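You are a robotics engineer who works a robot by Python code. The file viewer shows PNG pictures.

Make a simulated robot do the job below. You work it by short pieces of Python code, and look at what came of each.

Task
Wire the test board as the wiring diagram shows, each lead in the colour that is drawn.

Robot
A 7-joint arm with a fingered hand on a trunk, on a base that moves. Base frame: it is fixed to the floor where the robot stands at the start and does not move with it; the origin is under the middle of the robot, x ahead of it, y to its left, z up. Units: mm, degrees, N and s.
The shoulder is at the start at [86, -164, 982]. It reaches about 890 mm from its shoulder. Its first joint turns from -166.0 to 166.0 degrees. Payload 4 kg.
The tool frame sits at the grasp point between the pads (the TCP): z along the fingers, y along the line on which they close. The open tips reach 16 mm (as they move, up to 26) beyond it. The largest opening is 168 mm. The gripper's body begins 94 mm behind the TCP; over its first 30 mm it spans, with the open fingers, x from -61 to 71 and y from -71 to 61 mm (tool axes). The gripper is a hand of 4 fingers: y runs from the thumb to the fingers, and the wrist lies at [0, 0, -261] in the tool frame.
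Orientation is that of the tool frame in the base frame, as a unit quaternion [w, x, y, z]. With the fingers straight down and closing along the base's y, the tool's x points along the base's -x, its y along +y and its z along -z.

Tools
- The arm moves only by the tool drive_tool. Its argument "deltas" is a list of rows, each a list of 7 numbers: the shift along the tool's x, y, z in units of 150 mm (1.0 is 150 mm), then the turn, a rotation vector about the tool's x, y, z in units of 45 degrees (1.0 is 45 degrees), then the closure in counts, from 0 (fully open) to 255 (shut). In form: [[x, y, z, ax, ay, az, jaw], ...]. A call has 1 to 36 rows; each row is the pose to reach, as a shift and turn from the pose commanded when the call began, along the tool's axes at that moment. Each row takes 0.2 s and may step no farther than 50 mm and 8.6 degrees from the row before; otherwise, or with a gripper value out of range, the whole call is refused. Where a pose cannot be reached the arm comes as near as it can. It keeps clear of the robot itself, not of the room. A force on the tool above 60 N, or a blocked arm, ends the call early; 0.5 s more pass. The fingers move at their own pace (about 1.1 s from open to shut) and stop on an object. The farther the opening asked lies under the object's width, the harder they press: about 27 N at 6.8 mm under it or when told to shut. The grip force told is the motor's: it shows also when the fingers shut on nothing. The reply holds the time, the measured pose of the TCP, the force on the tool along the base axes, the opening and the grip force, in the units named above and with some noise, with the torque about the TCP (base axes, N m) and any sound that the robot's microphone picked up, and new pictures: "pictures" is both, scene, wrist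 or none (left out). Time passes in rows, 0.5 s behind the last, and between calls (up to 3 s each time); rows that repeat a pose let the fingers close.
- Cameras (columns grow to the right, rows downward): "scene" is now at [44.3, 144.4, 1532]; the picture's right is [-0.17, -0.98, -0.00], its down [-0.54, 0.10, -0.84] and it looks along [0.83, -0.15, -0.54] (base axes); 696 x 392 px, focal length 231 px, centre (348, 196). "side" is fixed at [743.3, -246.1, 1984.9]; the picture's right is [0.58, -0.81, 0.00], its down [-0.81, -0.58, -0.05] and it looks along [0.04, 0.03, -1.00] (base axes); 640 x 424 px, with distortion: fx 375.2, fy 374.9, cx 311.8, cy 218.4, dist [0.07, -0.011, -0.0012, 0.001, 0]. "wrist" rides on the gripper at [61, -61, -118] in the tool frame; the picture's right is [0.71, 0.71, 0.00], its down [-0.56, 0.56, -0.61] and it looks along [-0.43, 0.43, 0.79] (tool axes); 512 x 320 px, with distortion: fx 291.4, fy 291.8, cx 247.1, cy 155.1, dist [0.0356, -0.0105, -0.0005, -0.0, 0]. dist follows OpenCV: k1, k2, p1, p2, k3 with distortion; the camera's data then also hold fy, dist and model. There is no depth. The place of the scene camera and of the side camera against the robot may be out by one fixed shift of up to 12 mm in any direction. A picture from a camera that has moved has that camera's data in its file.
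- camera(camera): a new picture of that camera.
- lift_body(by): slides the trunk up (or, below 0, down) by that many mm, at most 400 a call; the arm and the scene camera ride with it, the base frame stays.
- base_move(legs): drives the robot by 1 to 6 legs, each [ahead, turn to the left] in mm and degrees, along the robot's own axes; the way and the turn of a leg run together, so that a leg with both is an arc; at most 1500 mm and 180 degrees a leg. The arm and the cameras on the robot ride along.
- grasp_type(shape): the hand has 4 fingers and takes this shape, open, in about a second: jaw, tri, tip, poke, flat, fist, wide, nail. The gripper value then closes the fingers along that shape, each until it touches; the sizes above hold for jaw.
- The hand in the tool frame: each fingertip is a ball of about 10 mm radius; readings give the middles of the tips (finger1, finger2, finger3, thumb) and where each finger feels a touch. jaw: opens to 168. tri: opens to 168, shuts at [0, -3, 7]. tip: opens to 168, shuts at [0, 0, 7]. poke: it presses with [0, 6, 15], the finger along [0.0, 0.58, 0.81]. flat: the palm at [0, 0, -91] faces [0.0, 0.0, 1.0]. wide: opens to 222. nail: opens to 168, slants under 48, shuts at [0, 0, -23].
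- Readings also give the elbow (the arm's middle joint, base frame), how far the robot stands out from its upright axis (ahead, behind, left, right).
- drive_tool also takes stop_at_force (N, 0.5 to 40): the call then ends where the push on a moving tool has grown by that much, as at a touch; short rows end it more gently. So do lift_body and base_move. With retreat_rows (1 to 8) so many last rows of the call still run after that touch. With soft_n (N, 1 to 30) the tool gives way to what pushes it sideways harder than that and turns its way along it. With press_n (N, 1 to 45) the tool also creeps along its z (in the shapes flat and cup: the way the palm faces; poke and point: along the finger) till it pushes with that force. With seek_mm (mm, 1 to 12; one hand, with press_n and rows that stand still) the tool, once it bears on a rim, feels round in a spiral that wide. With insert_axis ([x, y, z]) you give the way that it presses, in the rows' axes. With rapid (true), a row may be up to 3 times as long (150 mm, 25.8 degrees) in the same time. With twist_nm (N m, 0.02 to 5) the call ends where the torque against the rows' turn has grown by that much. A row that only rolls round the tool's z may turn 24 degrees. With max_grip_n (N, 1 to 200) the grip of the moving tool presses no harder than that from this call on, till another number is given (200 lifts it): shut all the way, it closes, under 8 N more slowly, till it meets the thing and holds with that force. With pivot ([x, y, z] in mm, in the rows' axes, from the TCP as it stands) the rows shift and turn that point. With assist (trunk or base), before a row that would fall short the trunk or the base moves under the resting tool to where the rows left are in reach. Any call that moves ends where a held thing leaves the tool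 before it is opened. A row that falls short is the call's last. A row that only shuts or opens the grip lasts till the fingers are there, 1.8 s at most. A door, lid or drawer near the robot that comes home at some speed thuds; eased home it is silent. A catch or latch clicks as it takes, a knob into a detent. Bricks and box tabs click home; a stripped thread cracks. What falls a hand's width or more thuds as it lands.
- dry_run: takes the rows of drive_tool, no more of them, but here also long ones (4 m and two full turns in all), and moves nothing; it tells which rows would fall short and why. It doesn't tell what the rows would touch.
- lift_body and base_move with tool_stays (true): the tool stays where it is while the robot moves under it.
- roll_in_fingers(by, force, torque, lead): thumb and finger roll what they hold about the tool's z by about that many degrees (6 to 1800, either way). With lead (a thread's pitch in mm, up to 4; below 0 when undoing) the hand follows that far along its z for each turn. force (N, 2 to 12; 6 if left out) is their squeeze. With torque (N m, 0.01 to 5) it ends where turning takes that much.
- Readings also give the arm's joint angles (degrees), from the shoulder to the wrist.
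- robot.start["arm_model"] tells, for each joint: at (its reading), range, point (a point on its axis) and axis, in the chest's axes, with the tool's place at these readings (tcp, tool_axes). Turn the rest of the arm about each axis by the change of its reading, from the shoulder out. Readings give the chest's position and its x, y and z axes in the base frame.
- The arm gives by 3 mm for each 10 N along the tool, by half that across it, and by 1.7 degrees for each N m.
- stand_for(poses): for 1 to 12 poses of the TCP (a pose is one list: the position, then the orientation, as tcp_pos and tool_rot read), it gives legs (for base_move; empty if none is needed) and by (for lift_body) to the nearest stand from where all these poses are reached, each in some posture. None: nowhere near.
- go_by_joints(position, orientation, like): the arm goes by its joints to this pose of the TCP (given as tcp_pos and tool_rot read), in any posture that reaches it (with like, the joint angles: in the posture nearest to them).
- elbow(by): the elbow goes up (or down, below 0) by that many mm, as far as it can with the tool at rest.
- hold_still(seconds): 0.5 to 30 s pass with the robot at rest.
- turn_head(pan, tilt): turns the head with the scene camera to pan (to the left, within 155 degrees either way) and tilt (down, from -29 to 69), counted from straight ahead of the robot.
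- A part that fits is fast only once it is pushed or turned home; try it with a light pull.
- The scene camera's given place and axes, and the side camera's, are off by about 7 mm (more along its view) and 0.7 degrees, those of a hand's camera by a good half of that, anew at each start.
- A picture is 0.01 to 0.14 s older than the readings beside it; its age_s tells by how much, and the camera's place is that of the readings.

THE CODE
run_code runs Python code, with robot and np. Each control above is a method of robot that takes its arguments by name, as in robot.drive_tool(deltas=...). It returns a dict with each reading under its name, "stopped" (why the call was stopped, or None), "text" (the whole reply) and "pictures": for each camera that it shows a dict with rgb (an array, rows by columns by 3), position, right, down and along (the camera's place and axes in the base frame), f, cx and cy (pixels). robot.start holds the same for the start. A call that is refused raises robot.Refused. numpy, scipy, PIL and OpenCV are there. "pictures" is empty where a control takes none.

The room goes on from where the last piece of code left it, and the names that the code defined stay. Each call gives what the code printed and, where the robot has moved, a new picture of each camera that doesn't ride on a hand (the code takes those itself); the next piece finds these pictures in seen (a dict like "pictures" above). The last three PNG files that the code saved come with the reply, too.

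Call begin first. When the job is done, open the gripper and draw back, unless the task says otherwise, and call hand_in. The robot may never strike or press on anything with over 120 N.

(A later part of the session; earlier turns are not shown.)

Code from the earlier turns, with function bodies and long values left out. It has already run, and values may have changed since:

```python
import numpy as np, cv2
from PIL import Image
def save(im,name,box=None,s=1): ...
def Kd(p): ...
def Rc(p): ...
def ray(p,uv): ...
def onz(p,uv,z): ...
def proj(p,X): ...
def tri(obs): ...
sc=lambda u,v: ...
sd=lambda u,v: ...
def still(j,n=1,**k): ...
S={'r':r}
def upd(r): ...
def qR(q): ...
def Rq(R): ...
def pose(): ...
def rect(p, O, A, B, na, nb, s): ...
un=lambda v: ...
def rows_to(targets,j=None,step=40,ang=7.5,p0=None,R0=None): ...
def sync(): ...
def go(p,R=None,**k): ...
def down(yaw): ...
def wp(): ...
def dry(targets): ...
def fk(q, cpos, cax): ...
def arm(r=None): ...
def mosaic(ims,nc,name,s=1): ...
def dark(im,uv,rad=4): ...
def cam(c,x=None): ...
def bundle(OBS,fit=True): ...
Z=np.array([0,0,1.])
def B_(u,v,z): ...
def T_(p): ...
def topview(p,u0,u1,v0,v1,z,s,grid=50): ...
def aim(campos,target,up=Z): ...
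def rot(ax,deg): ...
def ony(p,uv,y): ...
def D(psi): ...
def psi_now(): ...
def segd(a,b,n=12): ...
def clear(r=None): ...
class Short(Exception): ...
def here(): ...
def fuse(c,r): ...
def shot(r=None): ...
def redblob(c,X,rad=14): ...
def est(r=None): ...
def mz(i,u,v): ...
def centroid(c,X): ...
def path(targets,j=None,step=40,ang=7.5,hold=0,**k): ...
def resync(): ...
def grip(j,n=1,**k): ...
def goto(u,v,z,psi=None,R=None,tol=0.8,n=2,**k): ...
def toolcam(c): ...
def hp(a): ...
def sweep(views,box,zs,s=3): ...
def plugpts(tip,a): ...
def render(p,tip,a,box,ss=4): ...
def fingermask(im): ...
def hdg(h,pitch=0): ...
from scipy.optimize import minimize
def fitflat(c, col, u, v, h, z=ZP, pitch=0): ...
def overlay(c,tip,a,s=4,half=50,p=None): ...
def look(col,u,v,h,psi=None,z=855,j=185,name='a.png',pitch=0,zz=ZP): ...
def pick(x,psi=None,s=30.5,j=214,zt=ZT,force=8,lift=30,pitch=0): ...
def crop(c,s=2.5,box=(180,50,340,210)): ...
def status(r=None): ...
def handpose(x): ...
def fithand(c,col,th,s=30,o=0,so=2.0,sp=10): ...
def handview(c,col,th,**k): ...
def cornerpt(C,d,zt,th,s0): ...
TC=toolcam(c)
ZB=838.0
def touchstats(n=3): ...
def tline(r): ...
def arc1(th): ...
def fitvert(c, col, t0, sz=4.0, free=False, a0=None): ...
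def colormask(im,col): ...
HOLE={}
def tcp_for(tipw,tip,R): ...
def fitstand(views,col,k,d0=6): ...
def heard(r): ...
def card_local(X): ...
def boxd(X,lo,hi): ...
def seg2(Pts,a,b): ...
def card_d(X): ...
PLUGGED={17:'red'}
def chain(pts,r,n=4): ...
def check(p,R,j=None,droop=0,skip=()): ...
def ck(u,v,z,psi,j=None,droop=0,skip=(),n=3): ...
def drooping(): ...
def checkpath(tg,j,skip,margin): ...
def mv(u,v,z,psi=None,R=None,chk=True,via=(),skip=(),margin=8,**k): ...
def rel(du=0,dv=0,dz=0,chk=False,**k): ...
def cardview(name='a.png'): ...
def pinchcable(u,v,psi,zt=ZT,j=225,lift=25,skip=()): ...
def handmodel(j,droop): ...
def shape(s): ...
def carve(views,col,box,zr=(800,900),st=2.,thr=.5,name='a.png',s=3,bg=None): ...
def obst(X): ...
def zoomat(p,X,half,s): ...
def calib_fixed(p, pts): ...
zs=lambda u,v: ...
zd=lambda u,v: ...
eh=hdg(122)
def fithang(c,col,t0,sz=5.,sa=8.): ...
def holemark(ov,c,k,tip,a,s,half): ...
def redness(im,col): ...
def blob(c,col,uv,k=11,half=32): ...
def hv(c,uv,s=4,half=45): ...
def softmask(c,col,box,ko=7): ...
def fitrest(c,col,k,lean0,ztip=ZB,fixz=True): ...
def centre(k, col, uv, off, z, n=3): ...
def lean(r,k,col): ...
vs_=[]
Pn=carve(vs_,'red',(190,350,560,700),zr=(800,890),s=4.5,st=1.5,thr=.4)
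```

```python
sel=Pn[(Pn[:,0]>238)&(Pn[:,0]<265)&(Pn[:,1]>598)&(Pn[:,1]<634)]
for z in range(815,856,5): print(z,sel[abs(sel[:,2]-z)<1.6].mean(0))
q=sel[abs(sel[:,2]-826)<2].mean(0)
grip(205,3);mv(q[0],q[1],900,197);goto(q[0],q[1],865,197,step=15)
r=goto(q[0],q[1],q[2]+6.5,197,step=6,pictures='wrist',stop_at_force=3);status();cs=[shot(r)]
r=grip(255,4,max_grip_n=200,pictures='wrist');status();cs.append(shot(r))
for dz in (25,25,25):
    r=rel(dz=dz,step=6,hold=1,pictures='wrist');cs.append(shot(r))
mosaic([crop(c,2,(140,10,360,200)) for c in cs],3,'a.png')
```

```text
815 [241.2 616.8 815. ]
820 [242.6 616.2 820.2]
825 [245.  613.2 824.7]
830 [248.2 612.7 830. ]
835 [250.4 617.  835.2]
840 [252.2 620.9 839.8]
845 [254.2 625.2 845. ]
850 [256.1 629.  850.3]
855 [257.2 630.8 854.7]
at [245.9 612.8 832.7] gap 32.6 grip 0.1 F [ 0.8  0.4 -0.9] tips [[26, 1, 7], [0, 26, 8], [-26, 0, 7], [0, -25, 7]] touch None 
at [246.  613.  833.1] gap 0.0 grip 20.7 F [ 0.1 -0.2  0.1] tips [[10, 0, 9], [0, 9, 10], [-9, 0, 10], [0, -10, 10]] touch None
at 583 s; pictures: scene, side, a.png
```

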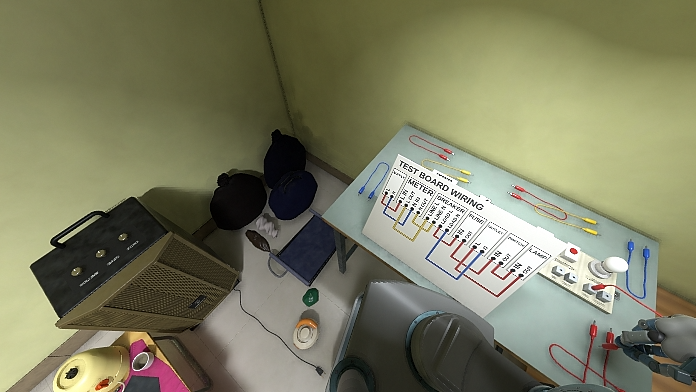

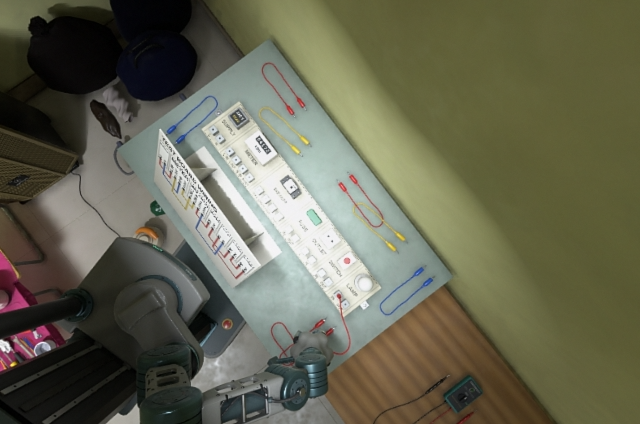

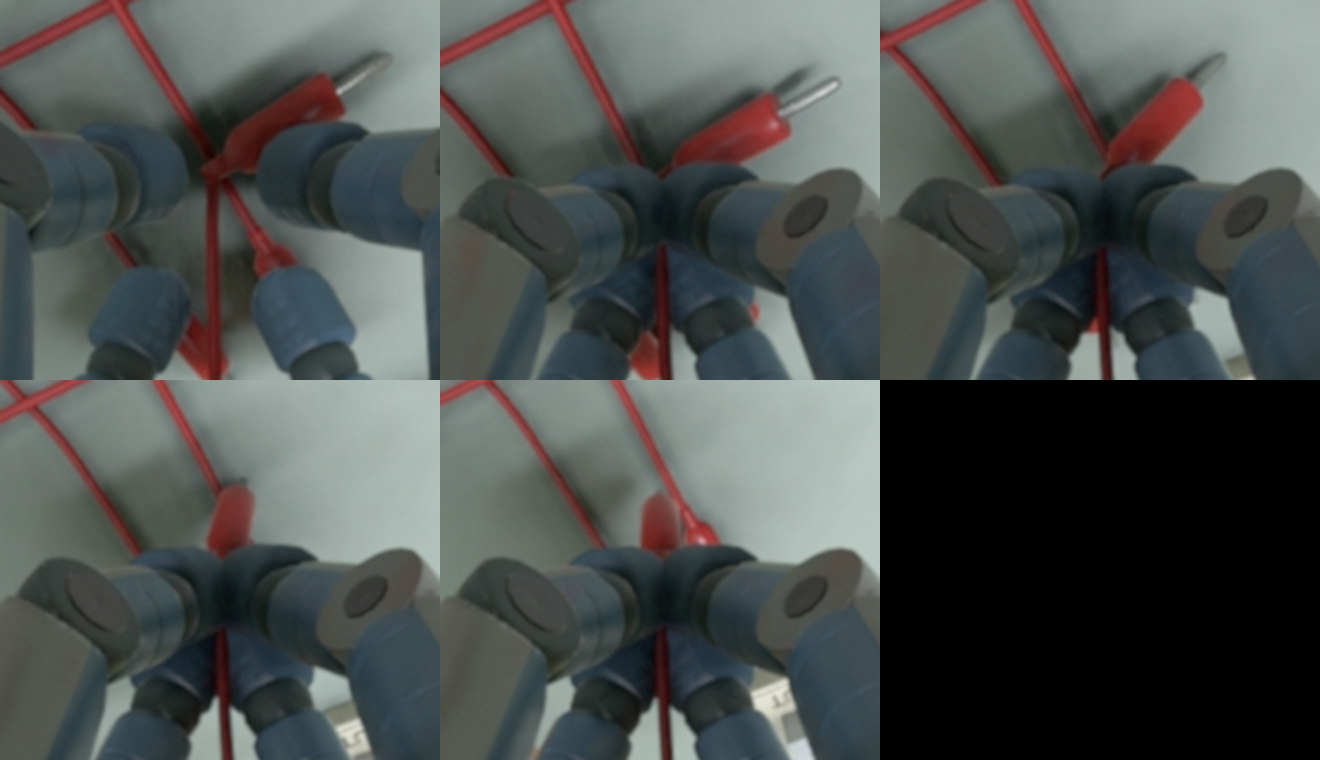

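```python
PROF=[(17,6.25),(24,6.25),(32,6.25),(43,6.25),(45.5,5.5),(47.5,4.2),(49,2.6),(59,2.3)]
def handmask(c):
    # dark pixels that belong to the closed fingers, from a fixed outline
    return S['hm']
def learn_hand(c):
    g=cv2.GaussianBlur(c['rgb'],(0,0),.8).astype(int);m=((g.sum(2)<270)&(g[...,0]-g[...,1]<15)).astype(np.uint8);m[:70]=0
    m=cv2.morphologyEx(m,cv2.MORPH_OPEN,np.ones((5,5),np.uint8));top=np.array([np.argmax(m[:,x]) if m[:,x].any() else 320 for x in range(512)])
    return (np.arange(320)[:,None]>=top[None,:]-1).astype(np.float32)
def fitvert(c,col,t0,sz=3.,occ=None):
    g=c['tR'].T@np.array([0,0,-1.])
    uv=proj(TC,np.array(t0)-30*g)[0].astype(int);box=(max(0,uv[0]-40),max(0,uv[1]-40),min(512,uv[0]+40),min(320,uv[1]+40))
    Q=redness(c['rgb'],col)[box[1]:box[3],box[0]:box[2]];Wt=1-(occ[box[1]:box[3],box[0]:box[2]] if occ is not None else 0*Q)
    def f(x):
        m=render(TC,x[:3],g,box);near=Wt*(cv2.GaussianBlur(m,(0,0),3.5)>.03)
        if (m*near).sum()<20:return 1e3
        mm=m[near>0];qq=Q[near>0];cc=np.corrcoef(mm,qq)[0,1]
        return 60*(1-cc)+((x[2]-t0[2])/sz)**2*.5+((x[:2]-t0[:2])**2).sum()/200
    best=None
    for d in ([0,0,0],[4,0,0],[-4,0,0],[0,4,0],[0,-4,0]):
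        x0=np.array(t0,float)+d
        r=minimize(f,x0,method='Nelder-Mead',options=dict(initial_simplex=x0+np.vstack([np.zeros(3),np.diag([2,2,2])]),xatol=.1,fatol=.02))
        if best is None or r.fun<best.fun:best=r
    print('tip',best.x,'cost',round(best.fun,1),'world',T_(c['tp']+c['tR']@best.x))
    return best.x,g
rel(dz=35,step=8);resync()
r=mv(190,670,945,180,step=10,ang=5,hold=4,pictures='wrist');c=shot(r);S['hm']=learn_hand(c)
tip,g=fitvert(c,'red',np.array([10,-10,87.]),occ=S['hm']);ov=overlay(c,tip,g,5,45,TC)
p=tcp_for(HOLE[16]+[0,0,12],tip,D(180));r=goto(*p,180,step=8,hold=4,pictures='wrist');c=shot(r)
tip,g=fitvert(c,'red',tip,occ=S['hm'])
Image.fromarray(np.hstack([ov,holemark(overlay(c,tip,g,5,45,TC),c,16,tip,g,5,45)])).save('a.png')
```

```text
tip [ 1.8 -2.  86.8] cost 2.3 world [188.9 668.8 858.6]
tip [ 2.  -1.3 86.8] cost 3.0 world [150.6 748.7 850.8]
at 591 s; pictures: scene, side, a.png
```

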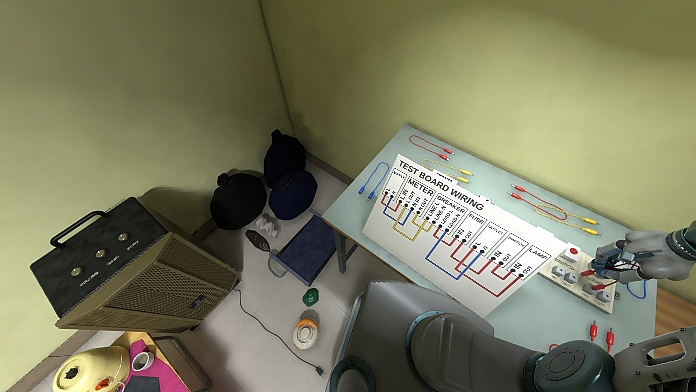

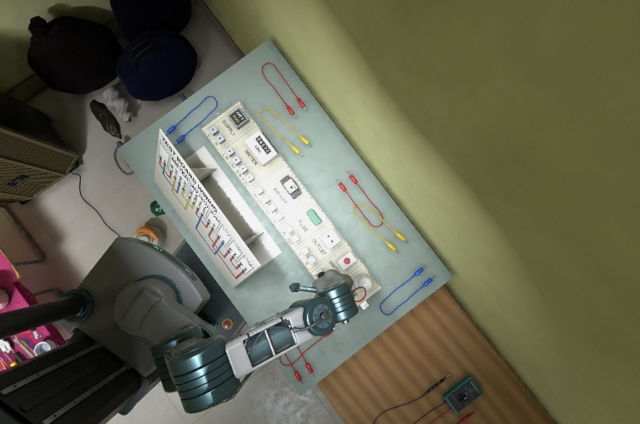

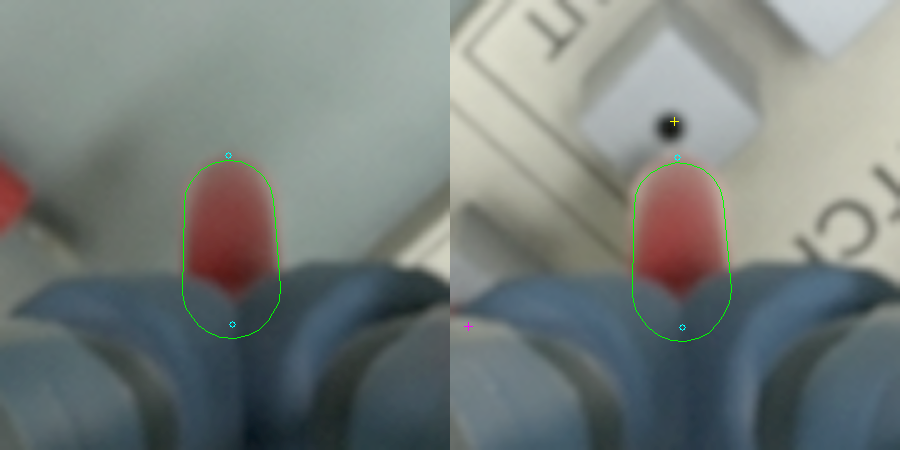

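```python
def fitvert(c,col,t0,sz=3.,occ=None):
    g=c['tR'].T@np.array([0,0,-1.])
    uv=proj(TC,np.array(t0)-30*g)[0].astype(int);box=(max(0,uv[0]-40),max(0,uv[1]-40),min(512,uv[0]+40),min(320,uv[1]+40))
    M=colormask(c['rgb'],col)[box[1]:box[3],box[0]:box[2]];Wt=1-(occ[box[1]:box[3],box[0]:box[2]] if occ is not None else 0*M)
    def f(x):
        m=render(TC,x[:3],g,box);return ((M-m)**2*Wt).sum()/10+((x[2]-t0[2])/sz)**2*.5+((x[:2]-t0[:2])**2).sum()/200
    best=None
    for d in ([0,0,0],[4,0,0],[-4,0,0],[0,4,0],[0,-4,0]):
        x0=np.array(t0,float)+d
        r=minimize(f,x0,method='Nelder-Mead',options=dict(initial_simplex=x0+np.vstack([np.zeros(3),np.diag([2,2,2])]),xatol=.1,fatol=.02))
        if best is None or r.fun<best.fun:best=r
    print('tip',best.x,'world',T_(c['tp']+c['tR']@best.x))
    return best.x,g
tip,g=fitvert(c,'red',np.array([2,-2,87.]),sz=1.,occ=S['hm']);cs=[holemark(overlay(c,tip,g,3,45,TC),c,16,tip,g,3,45)]
hw=T_(onz(c,dark(c['rgb'],proj(c,B_(*HOLE[16]))[0],4),ZB));tw=T_(c['tp']+c['tR']@tip);rd=T_(c['tR']@un(tip-TC['position']));rd/=-rd[2];print(hw,rd)
p0=here()+hw-tw   # command that puts the tip on the hole
hx=here()+hw-T_(c['tp'])  # command with the TCP over the hole
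mv(*(p0-5*rd),chk=False,step=2,hold=1)
for d in (0,3,6):
    r=mv(*(p0+min(d,4)*rd-[0,0,max(d-4,0)]),chk=False,step=1.5,hold=1,pictures='wrist');c=shot(r);print(est(),T_(r['force']));cs.append(overlay(c,tip,g,3,45,TC))
for d in (10,14,18,22):
    r=mv(hx[0],hx[1],p0[2]-d,chk=False,step=1.5,hold=2,pictures='wrist');c=shot(r);F=T_(r['mean force']);print(est(),F,r.get('touch'),heard(r));cs.append(overlay(c,tip,g,3,45,TC))
    if F[2]>6:break
mosaic(cs,4,'a.png')
```

```text
tip [ 1.9 -1.6 87. ] world [150.7 748.5 850.6]
[151.6 748.2 838. ] [ 0.3  0.3 -1. ]
[154.9 750.8 924.6] [ 0.1 -1.   0.4]
[154.4 751.  921. ] [-0.2  0.  -0.7]
[154.3 752.5 919.3] [-0.7  0.5  0.6]
[152.  748.9 916. ] [ 0.1 -0.1  1.1] None []
[151.4 748.9 911.6] [-0.   0.4  1.4] None []
[150.1 748.7 907.3] [0.4 0.  1.7] None []
[151.1 749.1 903.8] [1.  0.9 1.2] None []
at 601 s; pictures: scene, side, a.png
```

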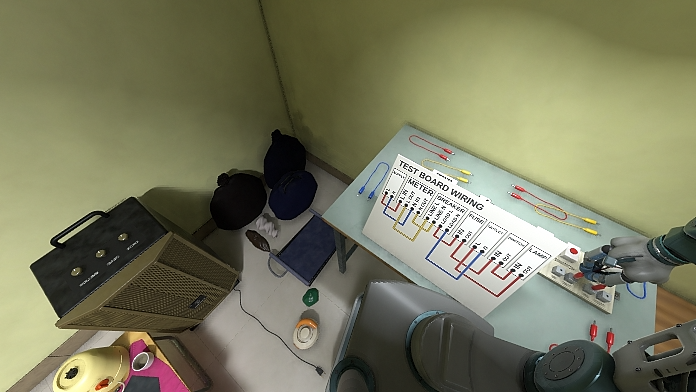

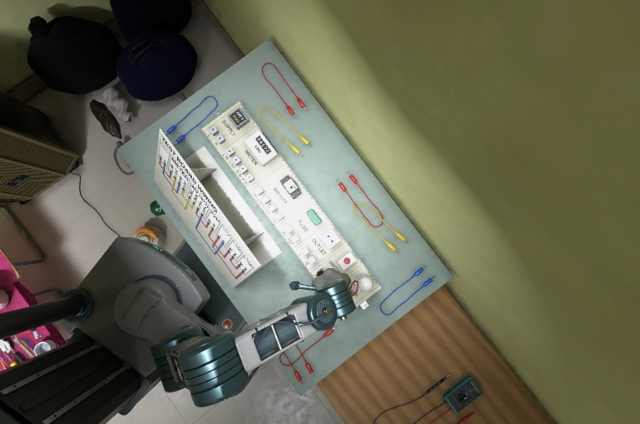

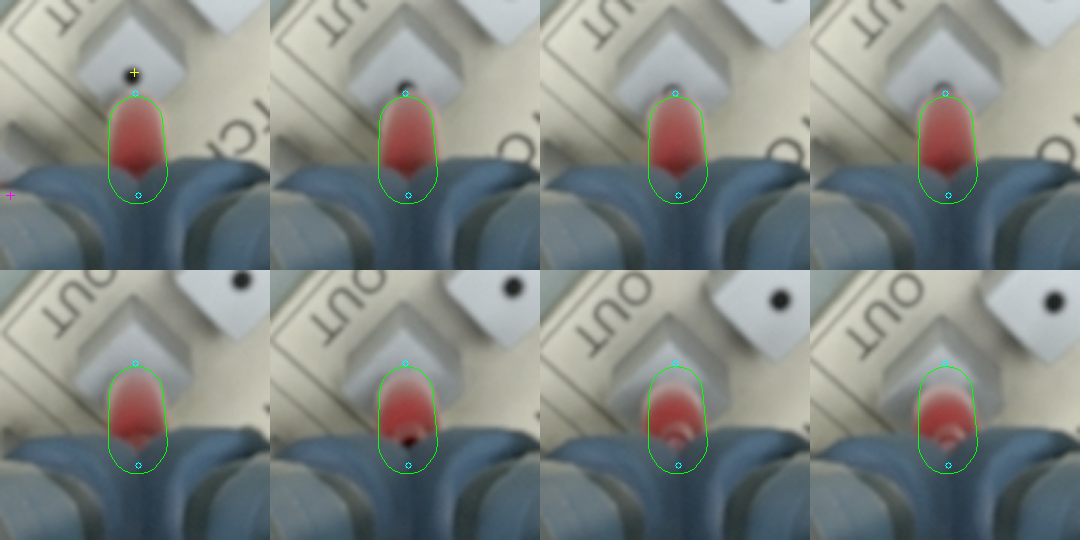

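```python
uvc=proj(TC,tip-25*g)[0].astype(int);px=np.array([uvc[0]-45+(945-810+.5)/3-.5,uvc[1]-45+(441-270+.5)/3-.5])
J=T_(onz(c,px,891));print(J,J-est(),J[:2]-hw[:2])
cs=[overlay(c,tip,g,4,40,TC)];d=hw[:2]-J[:2]
for f in (.5,.5):
    r=rel(du=d[0]*f,dv=d[1]*f,dz=-1,step=1.5,hold=2,pictures='wrist');c=shot(r);F=T_(r['mean force']);print(est(),F,r.get('touch'),heard(r));cs.append(overlay(c,tip,g,4,40,TC))
mosaic(cs,3,'a.png')
```

```text
[137.7 734.8 891. ] [-13.5 -14.3 -12.8] [-13.9 -13.4]
[158.8 756.7 901.8] [-0.1  0.   2.5] None []
[166.  762.4 900.8] [ 0.3 -0.3  1.5] None []
at 605 s; pictures: scene, side, a.png
```

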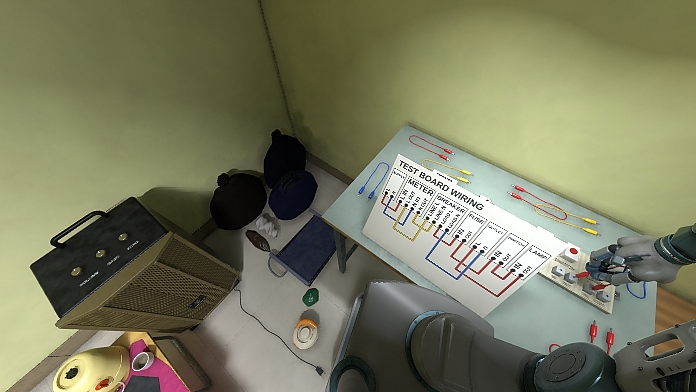

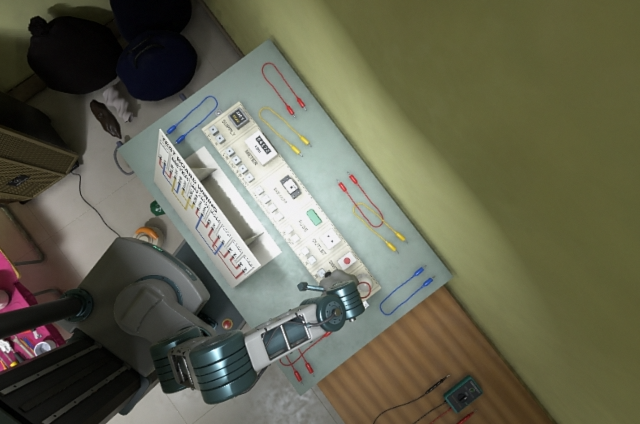

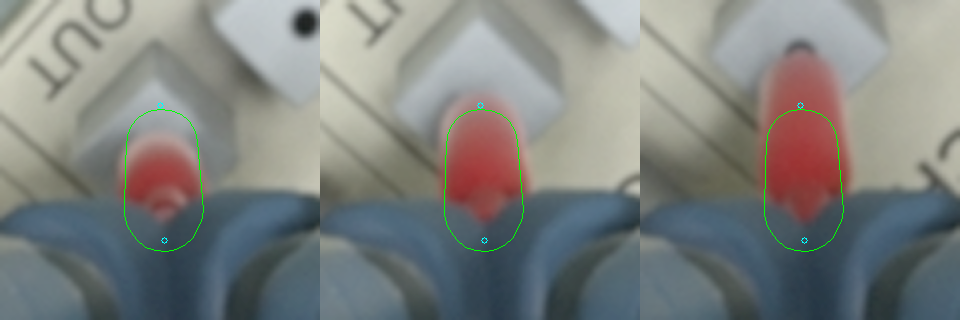

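```python
cs=[]
for i in range(3):
    r=rel(dz=-2,step=1,hold=2,pictures='wrist');c=shot(r);F=T_(r['mean force']);print(est(),F,r.get('touch'),heard(r));cs.append(overlay(c,tip,g,3,45,TC))
for d in ([4,-4],[-8,8],[4,-4]):
    r=rel(du=d[0],dv=d[1],step=1.5,hold=2,pictures='wrist');c=shot(r);F=T_(r['mean force']);print(est(),F,r.get('touch'),heard(r));cs.append(overlay(c,tip,g,3,45,TC))
mosaic(cs,3,'a.png')
```

```text
[166.3 762.6 899. ] [0.3 0.1 3.6] None []
[165.9 762.7 897.9] [0.4 0.2 6.3] None []
[165.9 762.6 897.8] [0.3 0.2 6.1] None []
[169.2 759.1 896.4] [-1.2 -0.3  3.1] None []
[161.6 766.  895.1] [ 0.3 -1.9  3.8] None []
[165.4 761.1 894.7] [-0.1 -0.3  3.2] None []
at 612 s; pictures: scene, side, a.png
```

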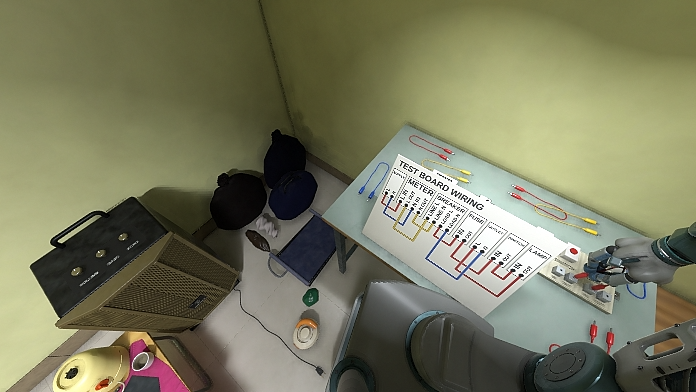

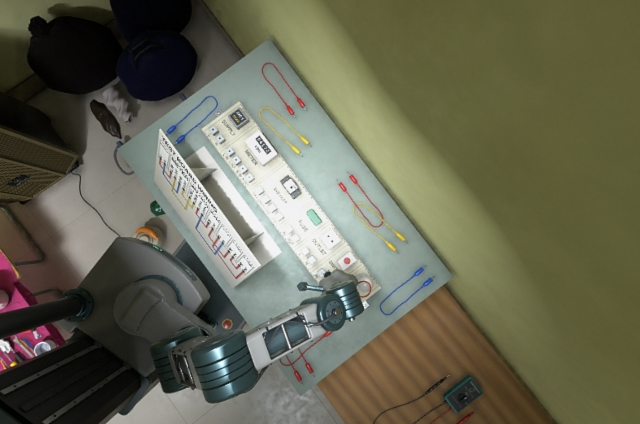

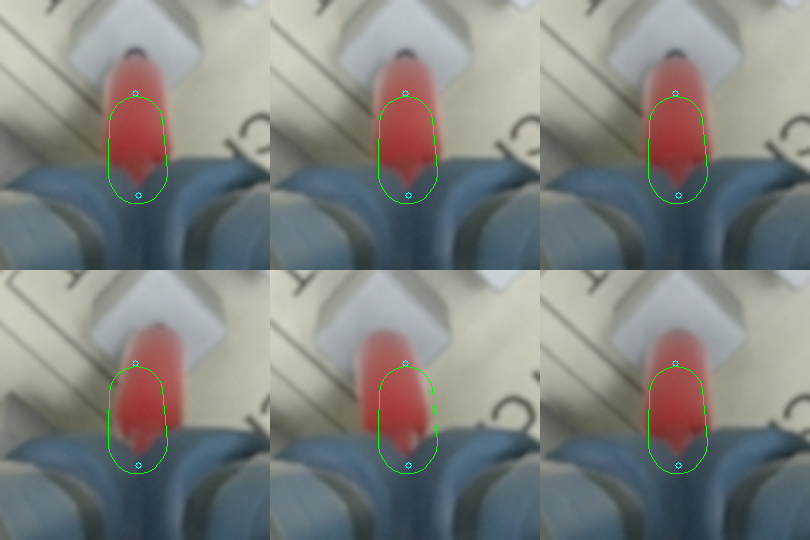

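```python
rel(dz=1.5);r=grip(205,3,pictures='wrist');c0=shot(r);resync()
h=HOLE[16]
r=goto(h[0],h[1],903,180,step=5,hold=1,pictures='wrist');c1=shot(r)
r=mv(h[0],h[1],903,215,hold=1,pictures='wrist');c2=shot(r)
x,t,a=fitstand([c0,c1,c2],'red',16,6)
print(ck(h[0],h[1],876,215,205),ck(h[0],h[1],864,215,235))
mosaic([overlay(c,t,a,3,55) for c in (c0,c1,c2)],3,'a.png')
```

```text
socket 16 lean at top u,v; depth; shift [2.7 1.5 8.7 0.2 0. ]
[(12.8, 'f3', 'plug17'), (21.2, 'f1tip', 'blocks'), (32.6, 'f3', 'lamp')] [(9.1, 'thumbtip', 'blocks'), (13.3, 'f3', 'plug17'), (30.2, 'f3', 'lamp')]
at 617 s; pictures: scene, side, a.png
```

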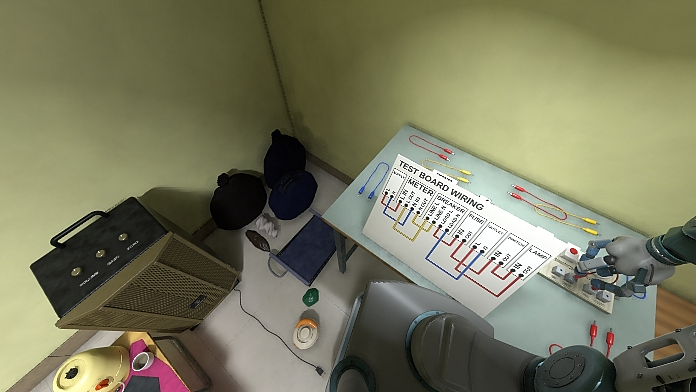

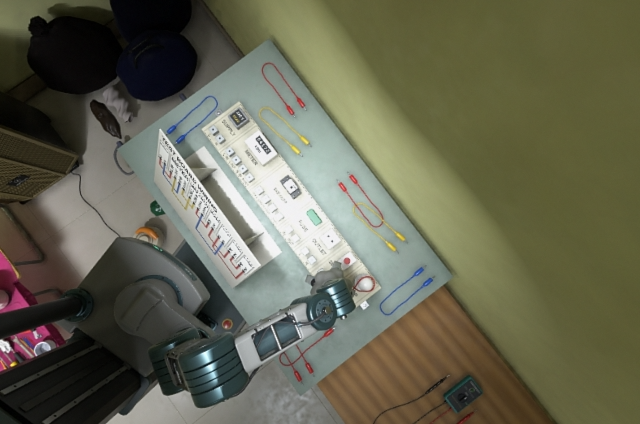

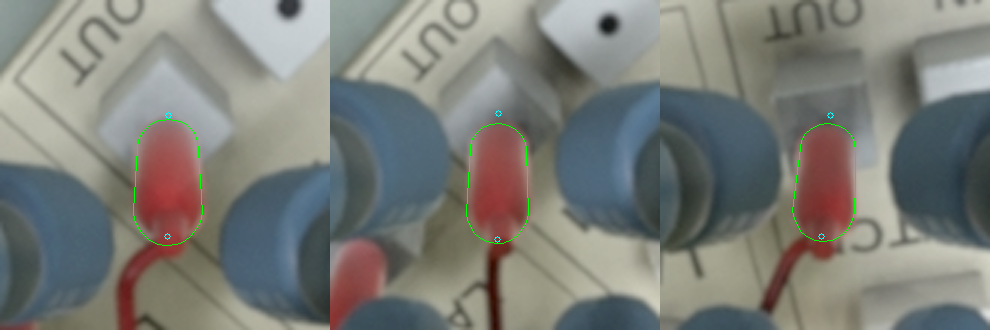

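```python
def pushhome(k,psi=None,depth=8,j=212,force=14):
    h=HOLE[k];zg=ZB+37-depth+6.5
    r=goto(h[0],h[1],zg,psi,j=j,step=4,stop_at_force=3,skip=[('*','plug%d'%k)])
    if est()[2]>zg+3: status();raise Short('met something')
    r=grip(255,5,max_grip_n=force);status();snap=False;z0=est()[2];sunk=0
    for i in range(14):
        r=rel(dz=-2,hold=2,step=1);F=T_(r['mean force']);hd=heard(r);sunk+=2
        print('  ',est(),F,hd)
        snap=snap or any('snap' in x or 'click' in x for x in hd)
        if (snap and F[2]>12) or F[2]>22 or est()[2]<ZB+17: break
    over=est()[2]-here()[2]
    r=rel(dz=over+.5,step=2,hold=2);print('  eased',est(),T_(r['mean force']))
    grip(j,3);rel(dz=45,step=8);resync()
    return snap
import builtins
_path=path
def path(*a,**k):
    import io,contextlib
    b=io.StringIO()
    with contextlib.redirect_stdout(b): r=_path(*a,**k)
    for l in b.getvalue().split('\n'):
        if l and not ('!! err' in l and np.linalg.norm(r['force'])>5) and 'changed by as much' not in l: print(l)
    hd=heard(r)
    if hd and 'snap' not in hd[0]: print('  ',hd)
    return r
print(pushhome(16,215,8.7));PLUGGED[16]='red'
r=mv(180,740,960,215,j=60,hold=1,pictures='wrist');c1=shot(r)
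r=mv(170,760,960,130,hold=1,pictures='wrist');c2=shot(r)
x,t,a=fitstand([c1,c2],'red',16,15)
mosaic([c1['rgb'],c2['rgb']],2,'a.png',1.3)
```

```text
!! err 6.4 0.3 at [149.6 747.8 866.5] F [-0.1  0.1  0.8]
at [149.9 748.  866.4] gap 5.6 grip 10.2 F [0.4 0.2 0.5] tips [[13, 0, 7], [0, 13, 7], [-14, 0, 7], [0, -12, 8]] touch [[4.4, 0.6, 6.7], [-0.6, 6.2, 6.5], [-7.0, 0.1, 6.4], [0.0, -5.8, 7.2]] 
  !! err 5.2 0.3 at [150.6 747.7 865.6] F [0.4 0.8 4.9]
   [150.6 747.7 865.6] [0.5 0.1 4.4] []
   [150.4 747.2 865.4] [ 0.1 -0.   7. ] []
   [150.9 747.3 863.3] [-0.3 -0.1  8.9] []
   [150.7 747.7 861.1] [1.4 0.4 8.4] []
   [150.8 748.1 858.8] [ 1.2 -0.6  9.1] ['heard: snap']
   [150.9 748.4 858.7] [ 1.2 -0.5 15. ] []
  eased [150.8 747.7 858.4] [ 1.4 -0.7 18. ]
  !! err 8.8 0.4 at [150.4 746.3 895.6] F [-0.1  0.1  0.4]
True
socket 16 lean at top u,v; depth; shift [ 2.5 -0.6 14.6  0.5 -0.1]
at 636 s; pictures: scene, side, a.png
```

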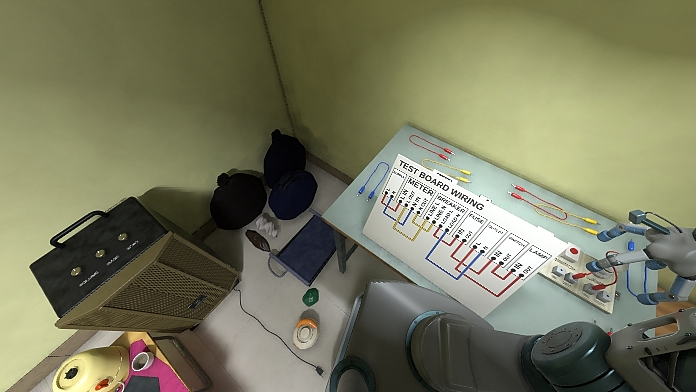

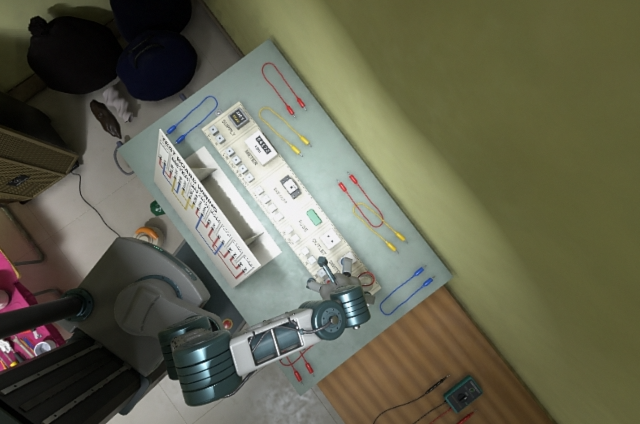

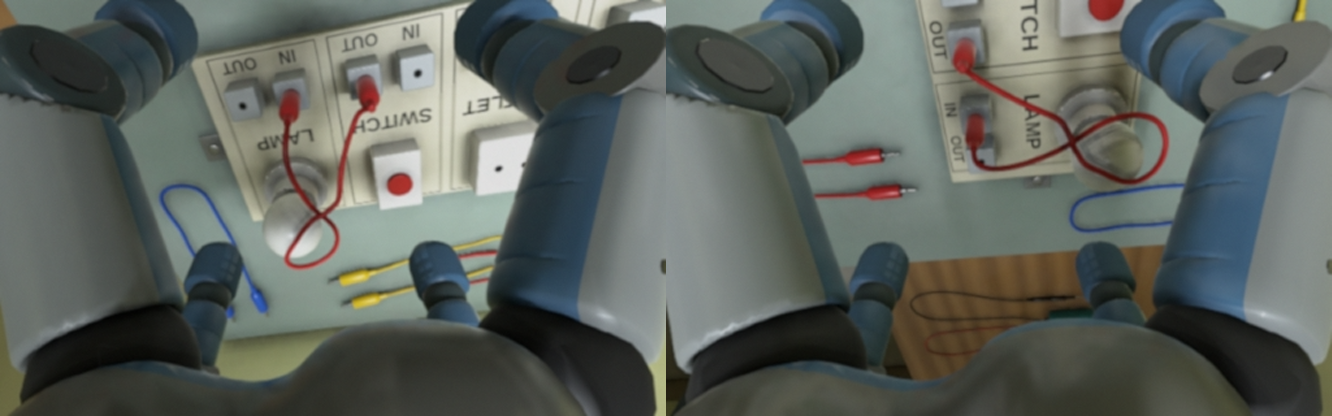

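```python
mv(170,690,950,130);resync()
def d_(t): print(t,est()-here(),S['r']['finger_gap'],S['r']['chest position'][2])
grip(205,3);d_('open205')
rel(dz=-10,step=4);d_('down')
rel(dz=-10,step=4,stop_at_force=3,j=212);d_('down stop j')
rel(dz=1.2);d_('small')
grip(255,5,max_grip_n=14);d_('shut')
rel(dz=-2,hold=2,step=1);d_('down')
rel(dz=6,hold=2,step=2);d_('up')
grip(212,3);d_('open')
rel(dz=20,step=8);d_('up')
grip(255,4,max_grip_n=200);d_('shut hard')
rel(dz=-5,step=2);d_('down')
grip(205,3);d_('open')
rel(dz=5,step=2);d_('up')
```

```text
open205 [0.2 0.3 0.2] 33.5 1102.9
down [ 1.2 -0.9  0.7] 33.6 1102.9
down stop j [ 0.8 -1.6  1.6] 28.5 1102.9
small [ 1.  -2.4  1.6] 28.1 1102.9
shut [ 1.  -2.3  1.5] 0.0 1102.9
down [ 2.5 -1.9  2. ] 0.0 1102.9
up [ 2.1 -1.1  1.8] 0.0 1102.9
open [ 2.  -1.2  1.7] 28.9 1102.9
up [ 2.4 -2.6  2.3] 28.9 1102.9
shut hard [ 2.4 -2.6  2.1] 0.0 1102.9
down [ 2.4 -2.8  1.2] 0.0 1102.9
open [ 2.4 -2.7  1.6] 31.8 1102.9
up [ 1.9 -1.9  1.9] 31.9 1102.9
at 653 s; pictures: scene, side
```

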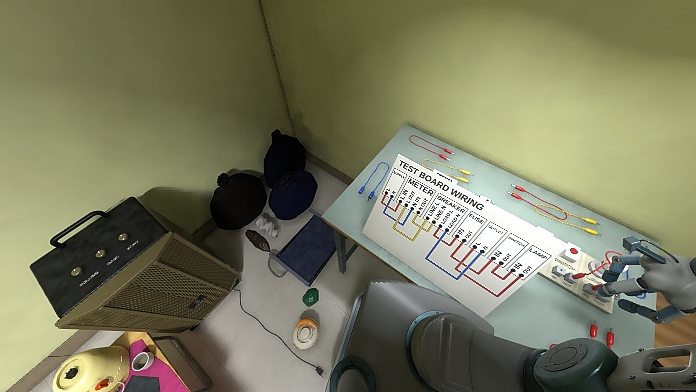

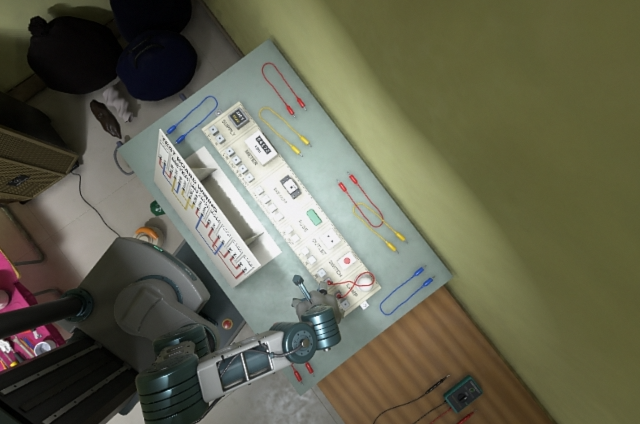

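```python
r=robot.camera(camera='side'); 
from PIL import Image
Image.fromarray(r['pictures']['side']['rgb']).resize((1280,848),Image.LANCZOS).save('side.png')
r=robot.camera(camera='scene'); 
Image.fromarray(r['pictures']['scene']['rgb']).resize((1392,784),Image.LANCZOS).save('scene.png')
print(r['text'])
```

```text
save (im, name, box=None, s=1)
Kd (p)
Rc (p)
ray (p, uv)
onz (p, uv, z)
proj (p, X)
tri (obs)
sc (u, v)
sd (u, v)
still (j, n=1, **k)
upd (r)
qR (q)
Rq (R)
pose ()
rect (p, O, A, B, na, nb, s)
un (v)
rows_to (targets, j=None, step=40, ang=7.5, p0=None, R0=None)
sync ()
path (*a, **k)
go (p, R=None, **k)
down (yaw)
wp ()
dry (targets)
fk (q, cpos, cax)
arm (r=None)
shot (r=None)
mosaic (ims, nc, name, s=1)
dark (im, uv, rad=4)
cam (c, x=None)
bundle (OBS, fit=True)
B_ (u, v, z)
T_ (p)
topview (p, u0, u1, v0, v1, z, s, grid=50)
aim (campos, target, up=array([0., 0., 1.]))
rot (ax, deg)
ony (p, uv, y)
D (psi)
psi_now ()
segd (a, b, n=12)
card_d (X)
clear (r=None)
here ()
fuse (c, r)
_shot (r=None)
redblob (c, X, rad=14)
est (r=None)
mz (i, u, v)
centroid (c, X)
resync ()
grip (j, n=1, **k)
rel (du=0, dv=0, dz=0, chk=False, **k)
goto (u, v, z, psi=None, R=None, tol=0.8, n=2, **k)
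status (r=None)
toolcam (c)
hp (a)
sweep (views, box, zs, s=3)
colormask (im, col)
plugpts (tip, a)
render (p, tip, a, box, ss=4)
fingermask (im)
hdg (h, pitch=0)
fitflat (c, col, u, v, h, z=806, pitch=0)
overlay (c, tip, a, s=4, half=50, p=None)
look (col, u, v, h, psi=None, z=855, j=185, name='a.png', pitch=0, zz=806)
pick (x, psi=None, s=30.5, j=214, zt=799.8, force=8, lift=30, pitch=0)
crop (c, s=2.5, box=(180, 50, 340, 210))
handpose (x)
fithand (c, col, th, s=30, o=0, so=2.0, sp=10)
handview (c, col, th, **k)
cornerpt (C, d, zt, th, s0)
d_ (t)
touchstats (n=3)
tline (r)
arc1 (th)
pinchcable (u, v, psi, zt=799.8, j=225, lift=25, skip=())
fitvert (c, col, t0, sz=3.0, occ=None)
tcp_for (tipw, tip, R)
fitstand (views, col, k, d0=6)
heard (r)
card_local (X)
boxd (X, lo, hi)
seg2 (Pts, a, b)
obst (X)
chain (pts, r, n=4)
handmodel (j, droop)
check (p, R, j=None, droop=0, skip=())
ck (u, v, z, psi, j=None, droop=0, skip=(), n=3)
drooping ()
checkpath (tg, j, skip, margin)
cardview (name='a.png')
_hm_tip (j, droop)
shape (s)
carve (views, col, box, zr=(800, 900), st=2.0, thr=0.5, name='a.png', s=3, bg=None)
_obst (X)
zoomat (p, X, half, s)
calib_fixed (p, pts)
zs (u, v)
zd (u, v)
fithang (c, col, t0, sz=5.0, sa=8.0)
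holemark (ov, c, k, tip, a, s, half)
redness (im, col)
blob (c, col, uv, k=11, half=32)
hv (c, uv, s=4, half=45)
softmask (c, col, box, ko=7)
fitrest (c, col, k, lean0, ztip=838.0, fixz=True)
centre (k, col, uv, off, z, n=3)
lean (r, k, col)
handmask (c)
learn_hand (c)
pushhome (k, psi=None, depth=8, j=212, force=14)
_path (targets, j=None, step=40, ang=7.5, hold=0, **k)
taken
at 653 s; pictures: side.png, scene.png
```

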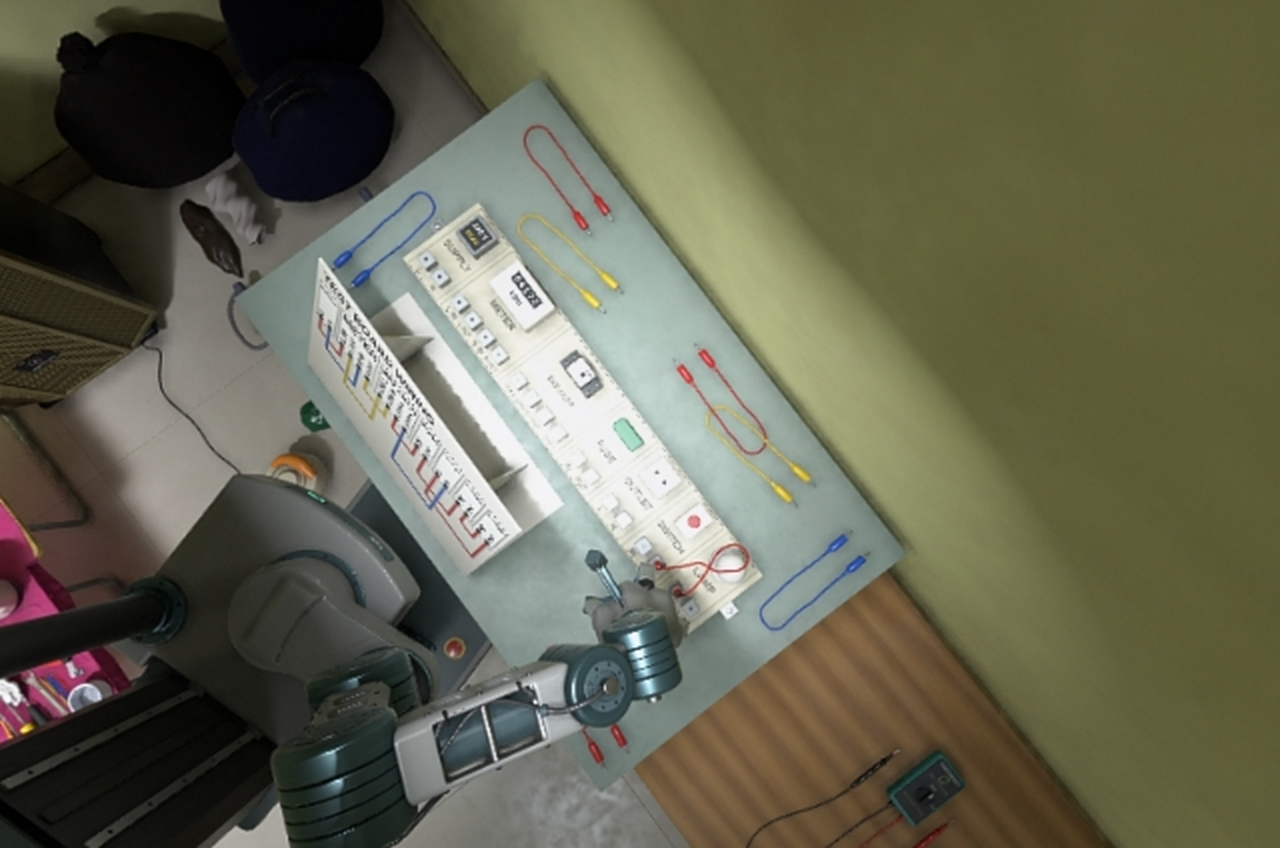

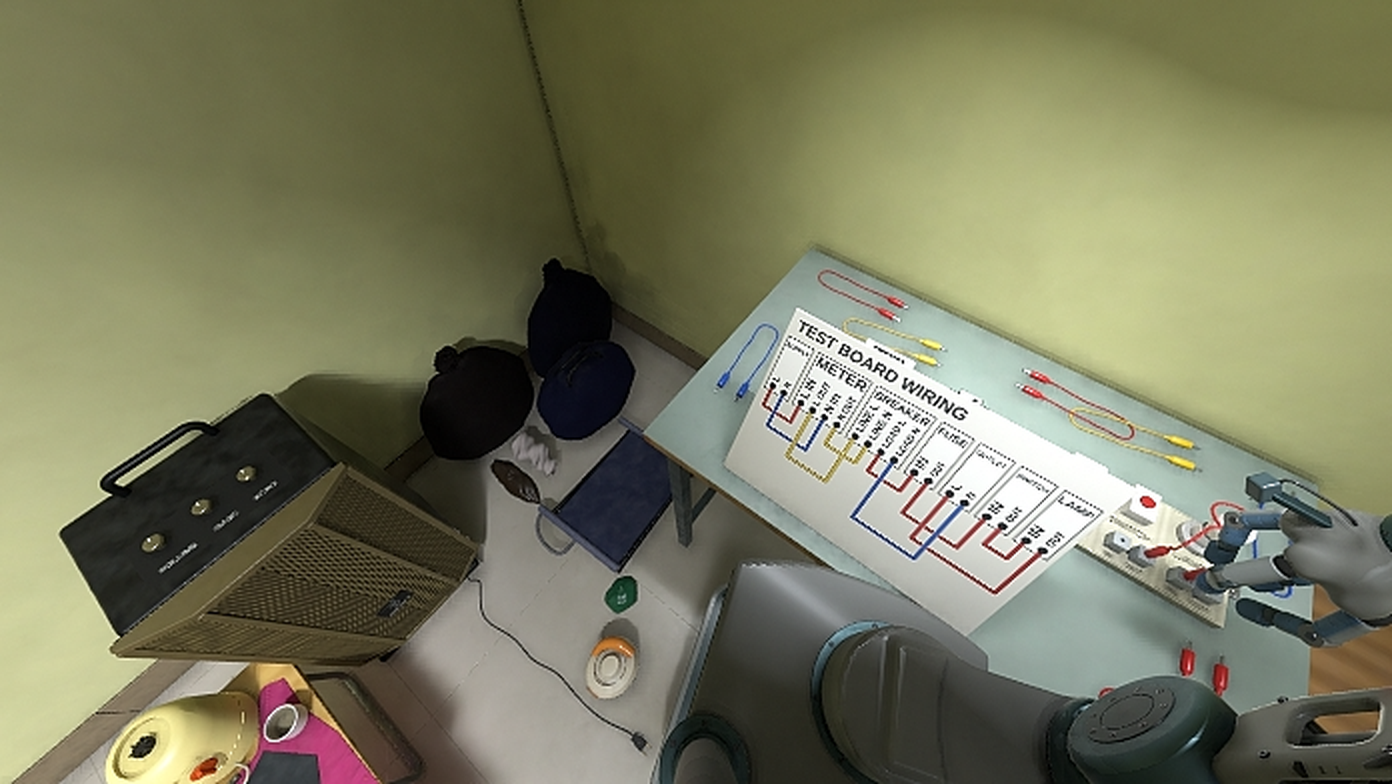

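```python
r=mv(200,600,1000,130,j=150,hold=1)
r=grip(255,5,max_grip_n=200);status()
r=grip(240,3);status()
r=grip(230,3);status()
r=grip(0,6)
print(ck(230,540,960,90,0))
r=mv(250,560,960,90,hold=2,pictures='wrist');c=shot(r);V1=c
Image.fromarray(topview(c,130,380,460,720,803,3.5,50)).save('a.png');save(c['rgb'],'b.png',s=2)
```

```text
at [ 201.4  599.5 1004. ] gap 0.0 grip 26.5 F [ 0.  -0.1  0. ] tips [[12, 0, 8], [0, 6, 6], [-11, 0, 8], [1, -7, 7]] touch None 
at [ 201.4  599.5 1004. ] gap 9.5 grip 0.0 F [-0.1 -0.1 -0. ] tips [[14, 0, 7], [0, 14, 6], [-14, 0, 6], [0, -15, 7]] touch None 
at [ 201.4  599.5 1004. ] gap 16.0 grip 0.0 F [0.  0.  0.2] tips [[18, 0, 7], [0, 17, 7], [-18, 0, 7], [0, -18, 7]] touch None 
[(124.3, 'f1tip', 'plug17'), (135.7, 'thumb', 'card'), (142.0, 'f1tip', 'plug16')]
at 664 s; pictures: scene, side, a.png, b.png
```

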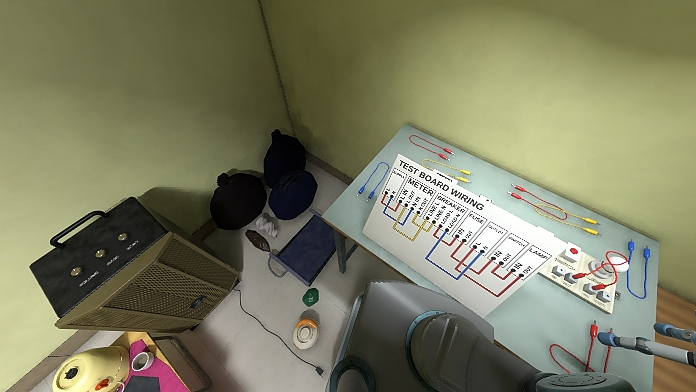

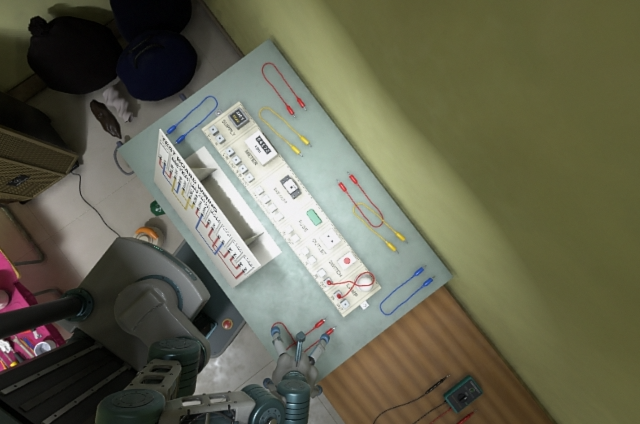

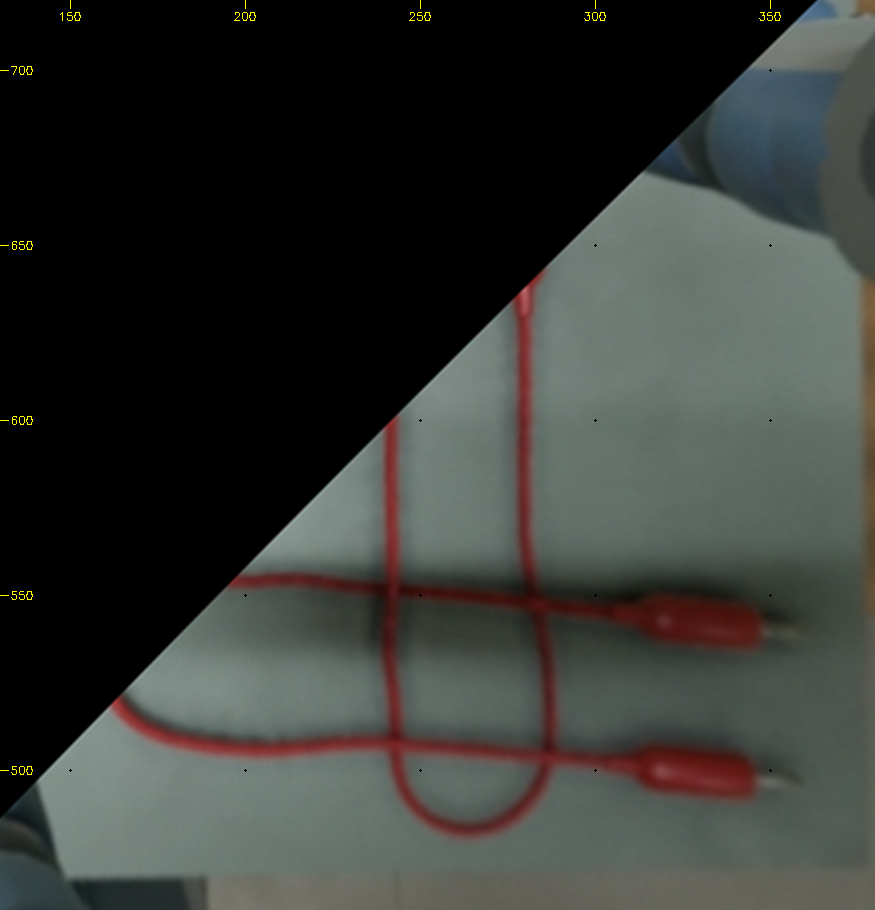

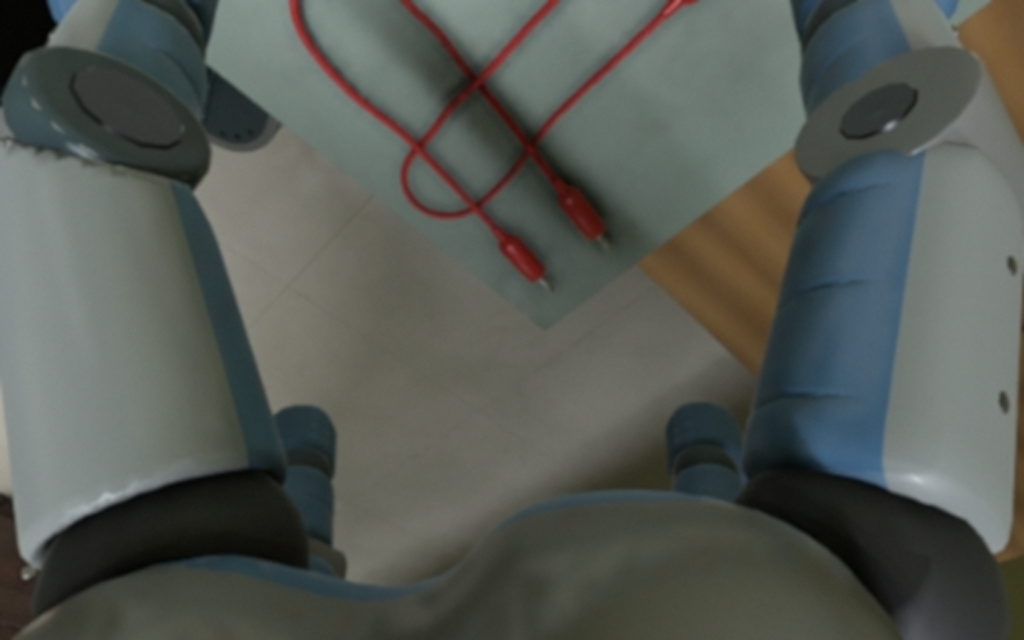

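```python
r=mv(275,520,850,90,j=120,hold=2,pictures='wrist');c1=shot(r)
r=mv(265,530,850,135,hold=2,pictures='wrist');c2=shot(r)
mosaic([crop(c1,4,(130,60,370,240)),crop(c2,4,(130,60,370,240))],1,'a.png')
```

```text
at 667 s; pictures: scene, side, a.png
```

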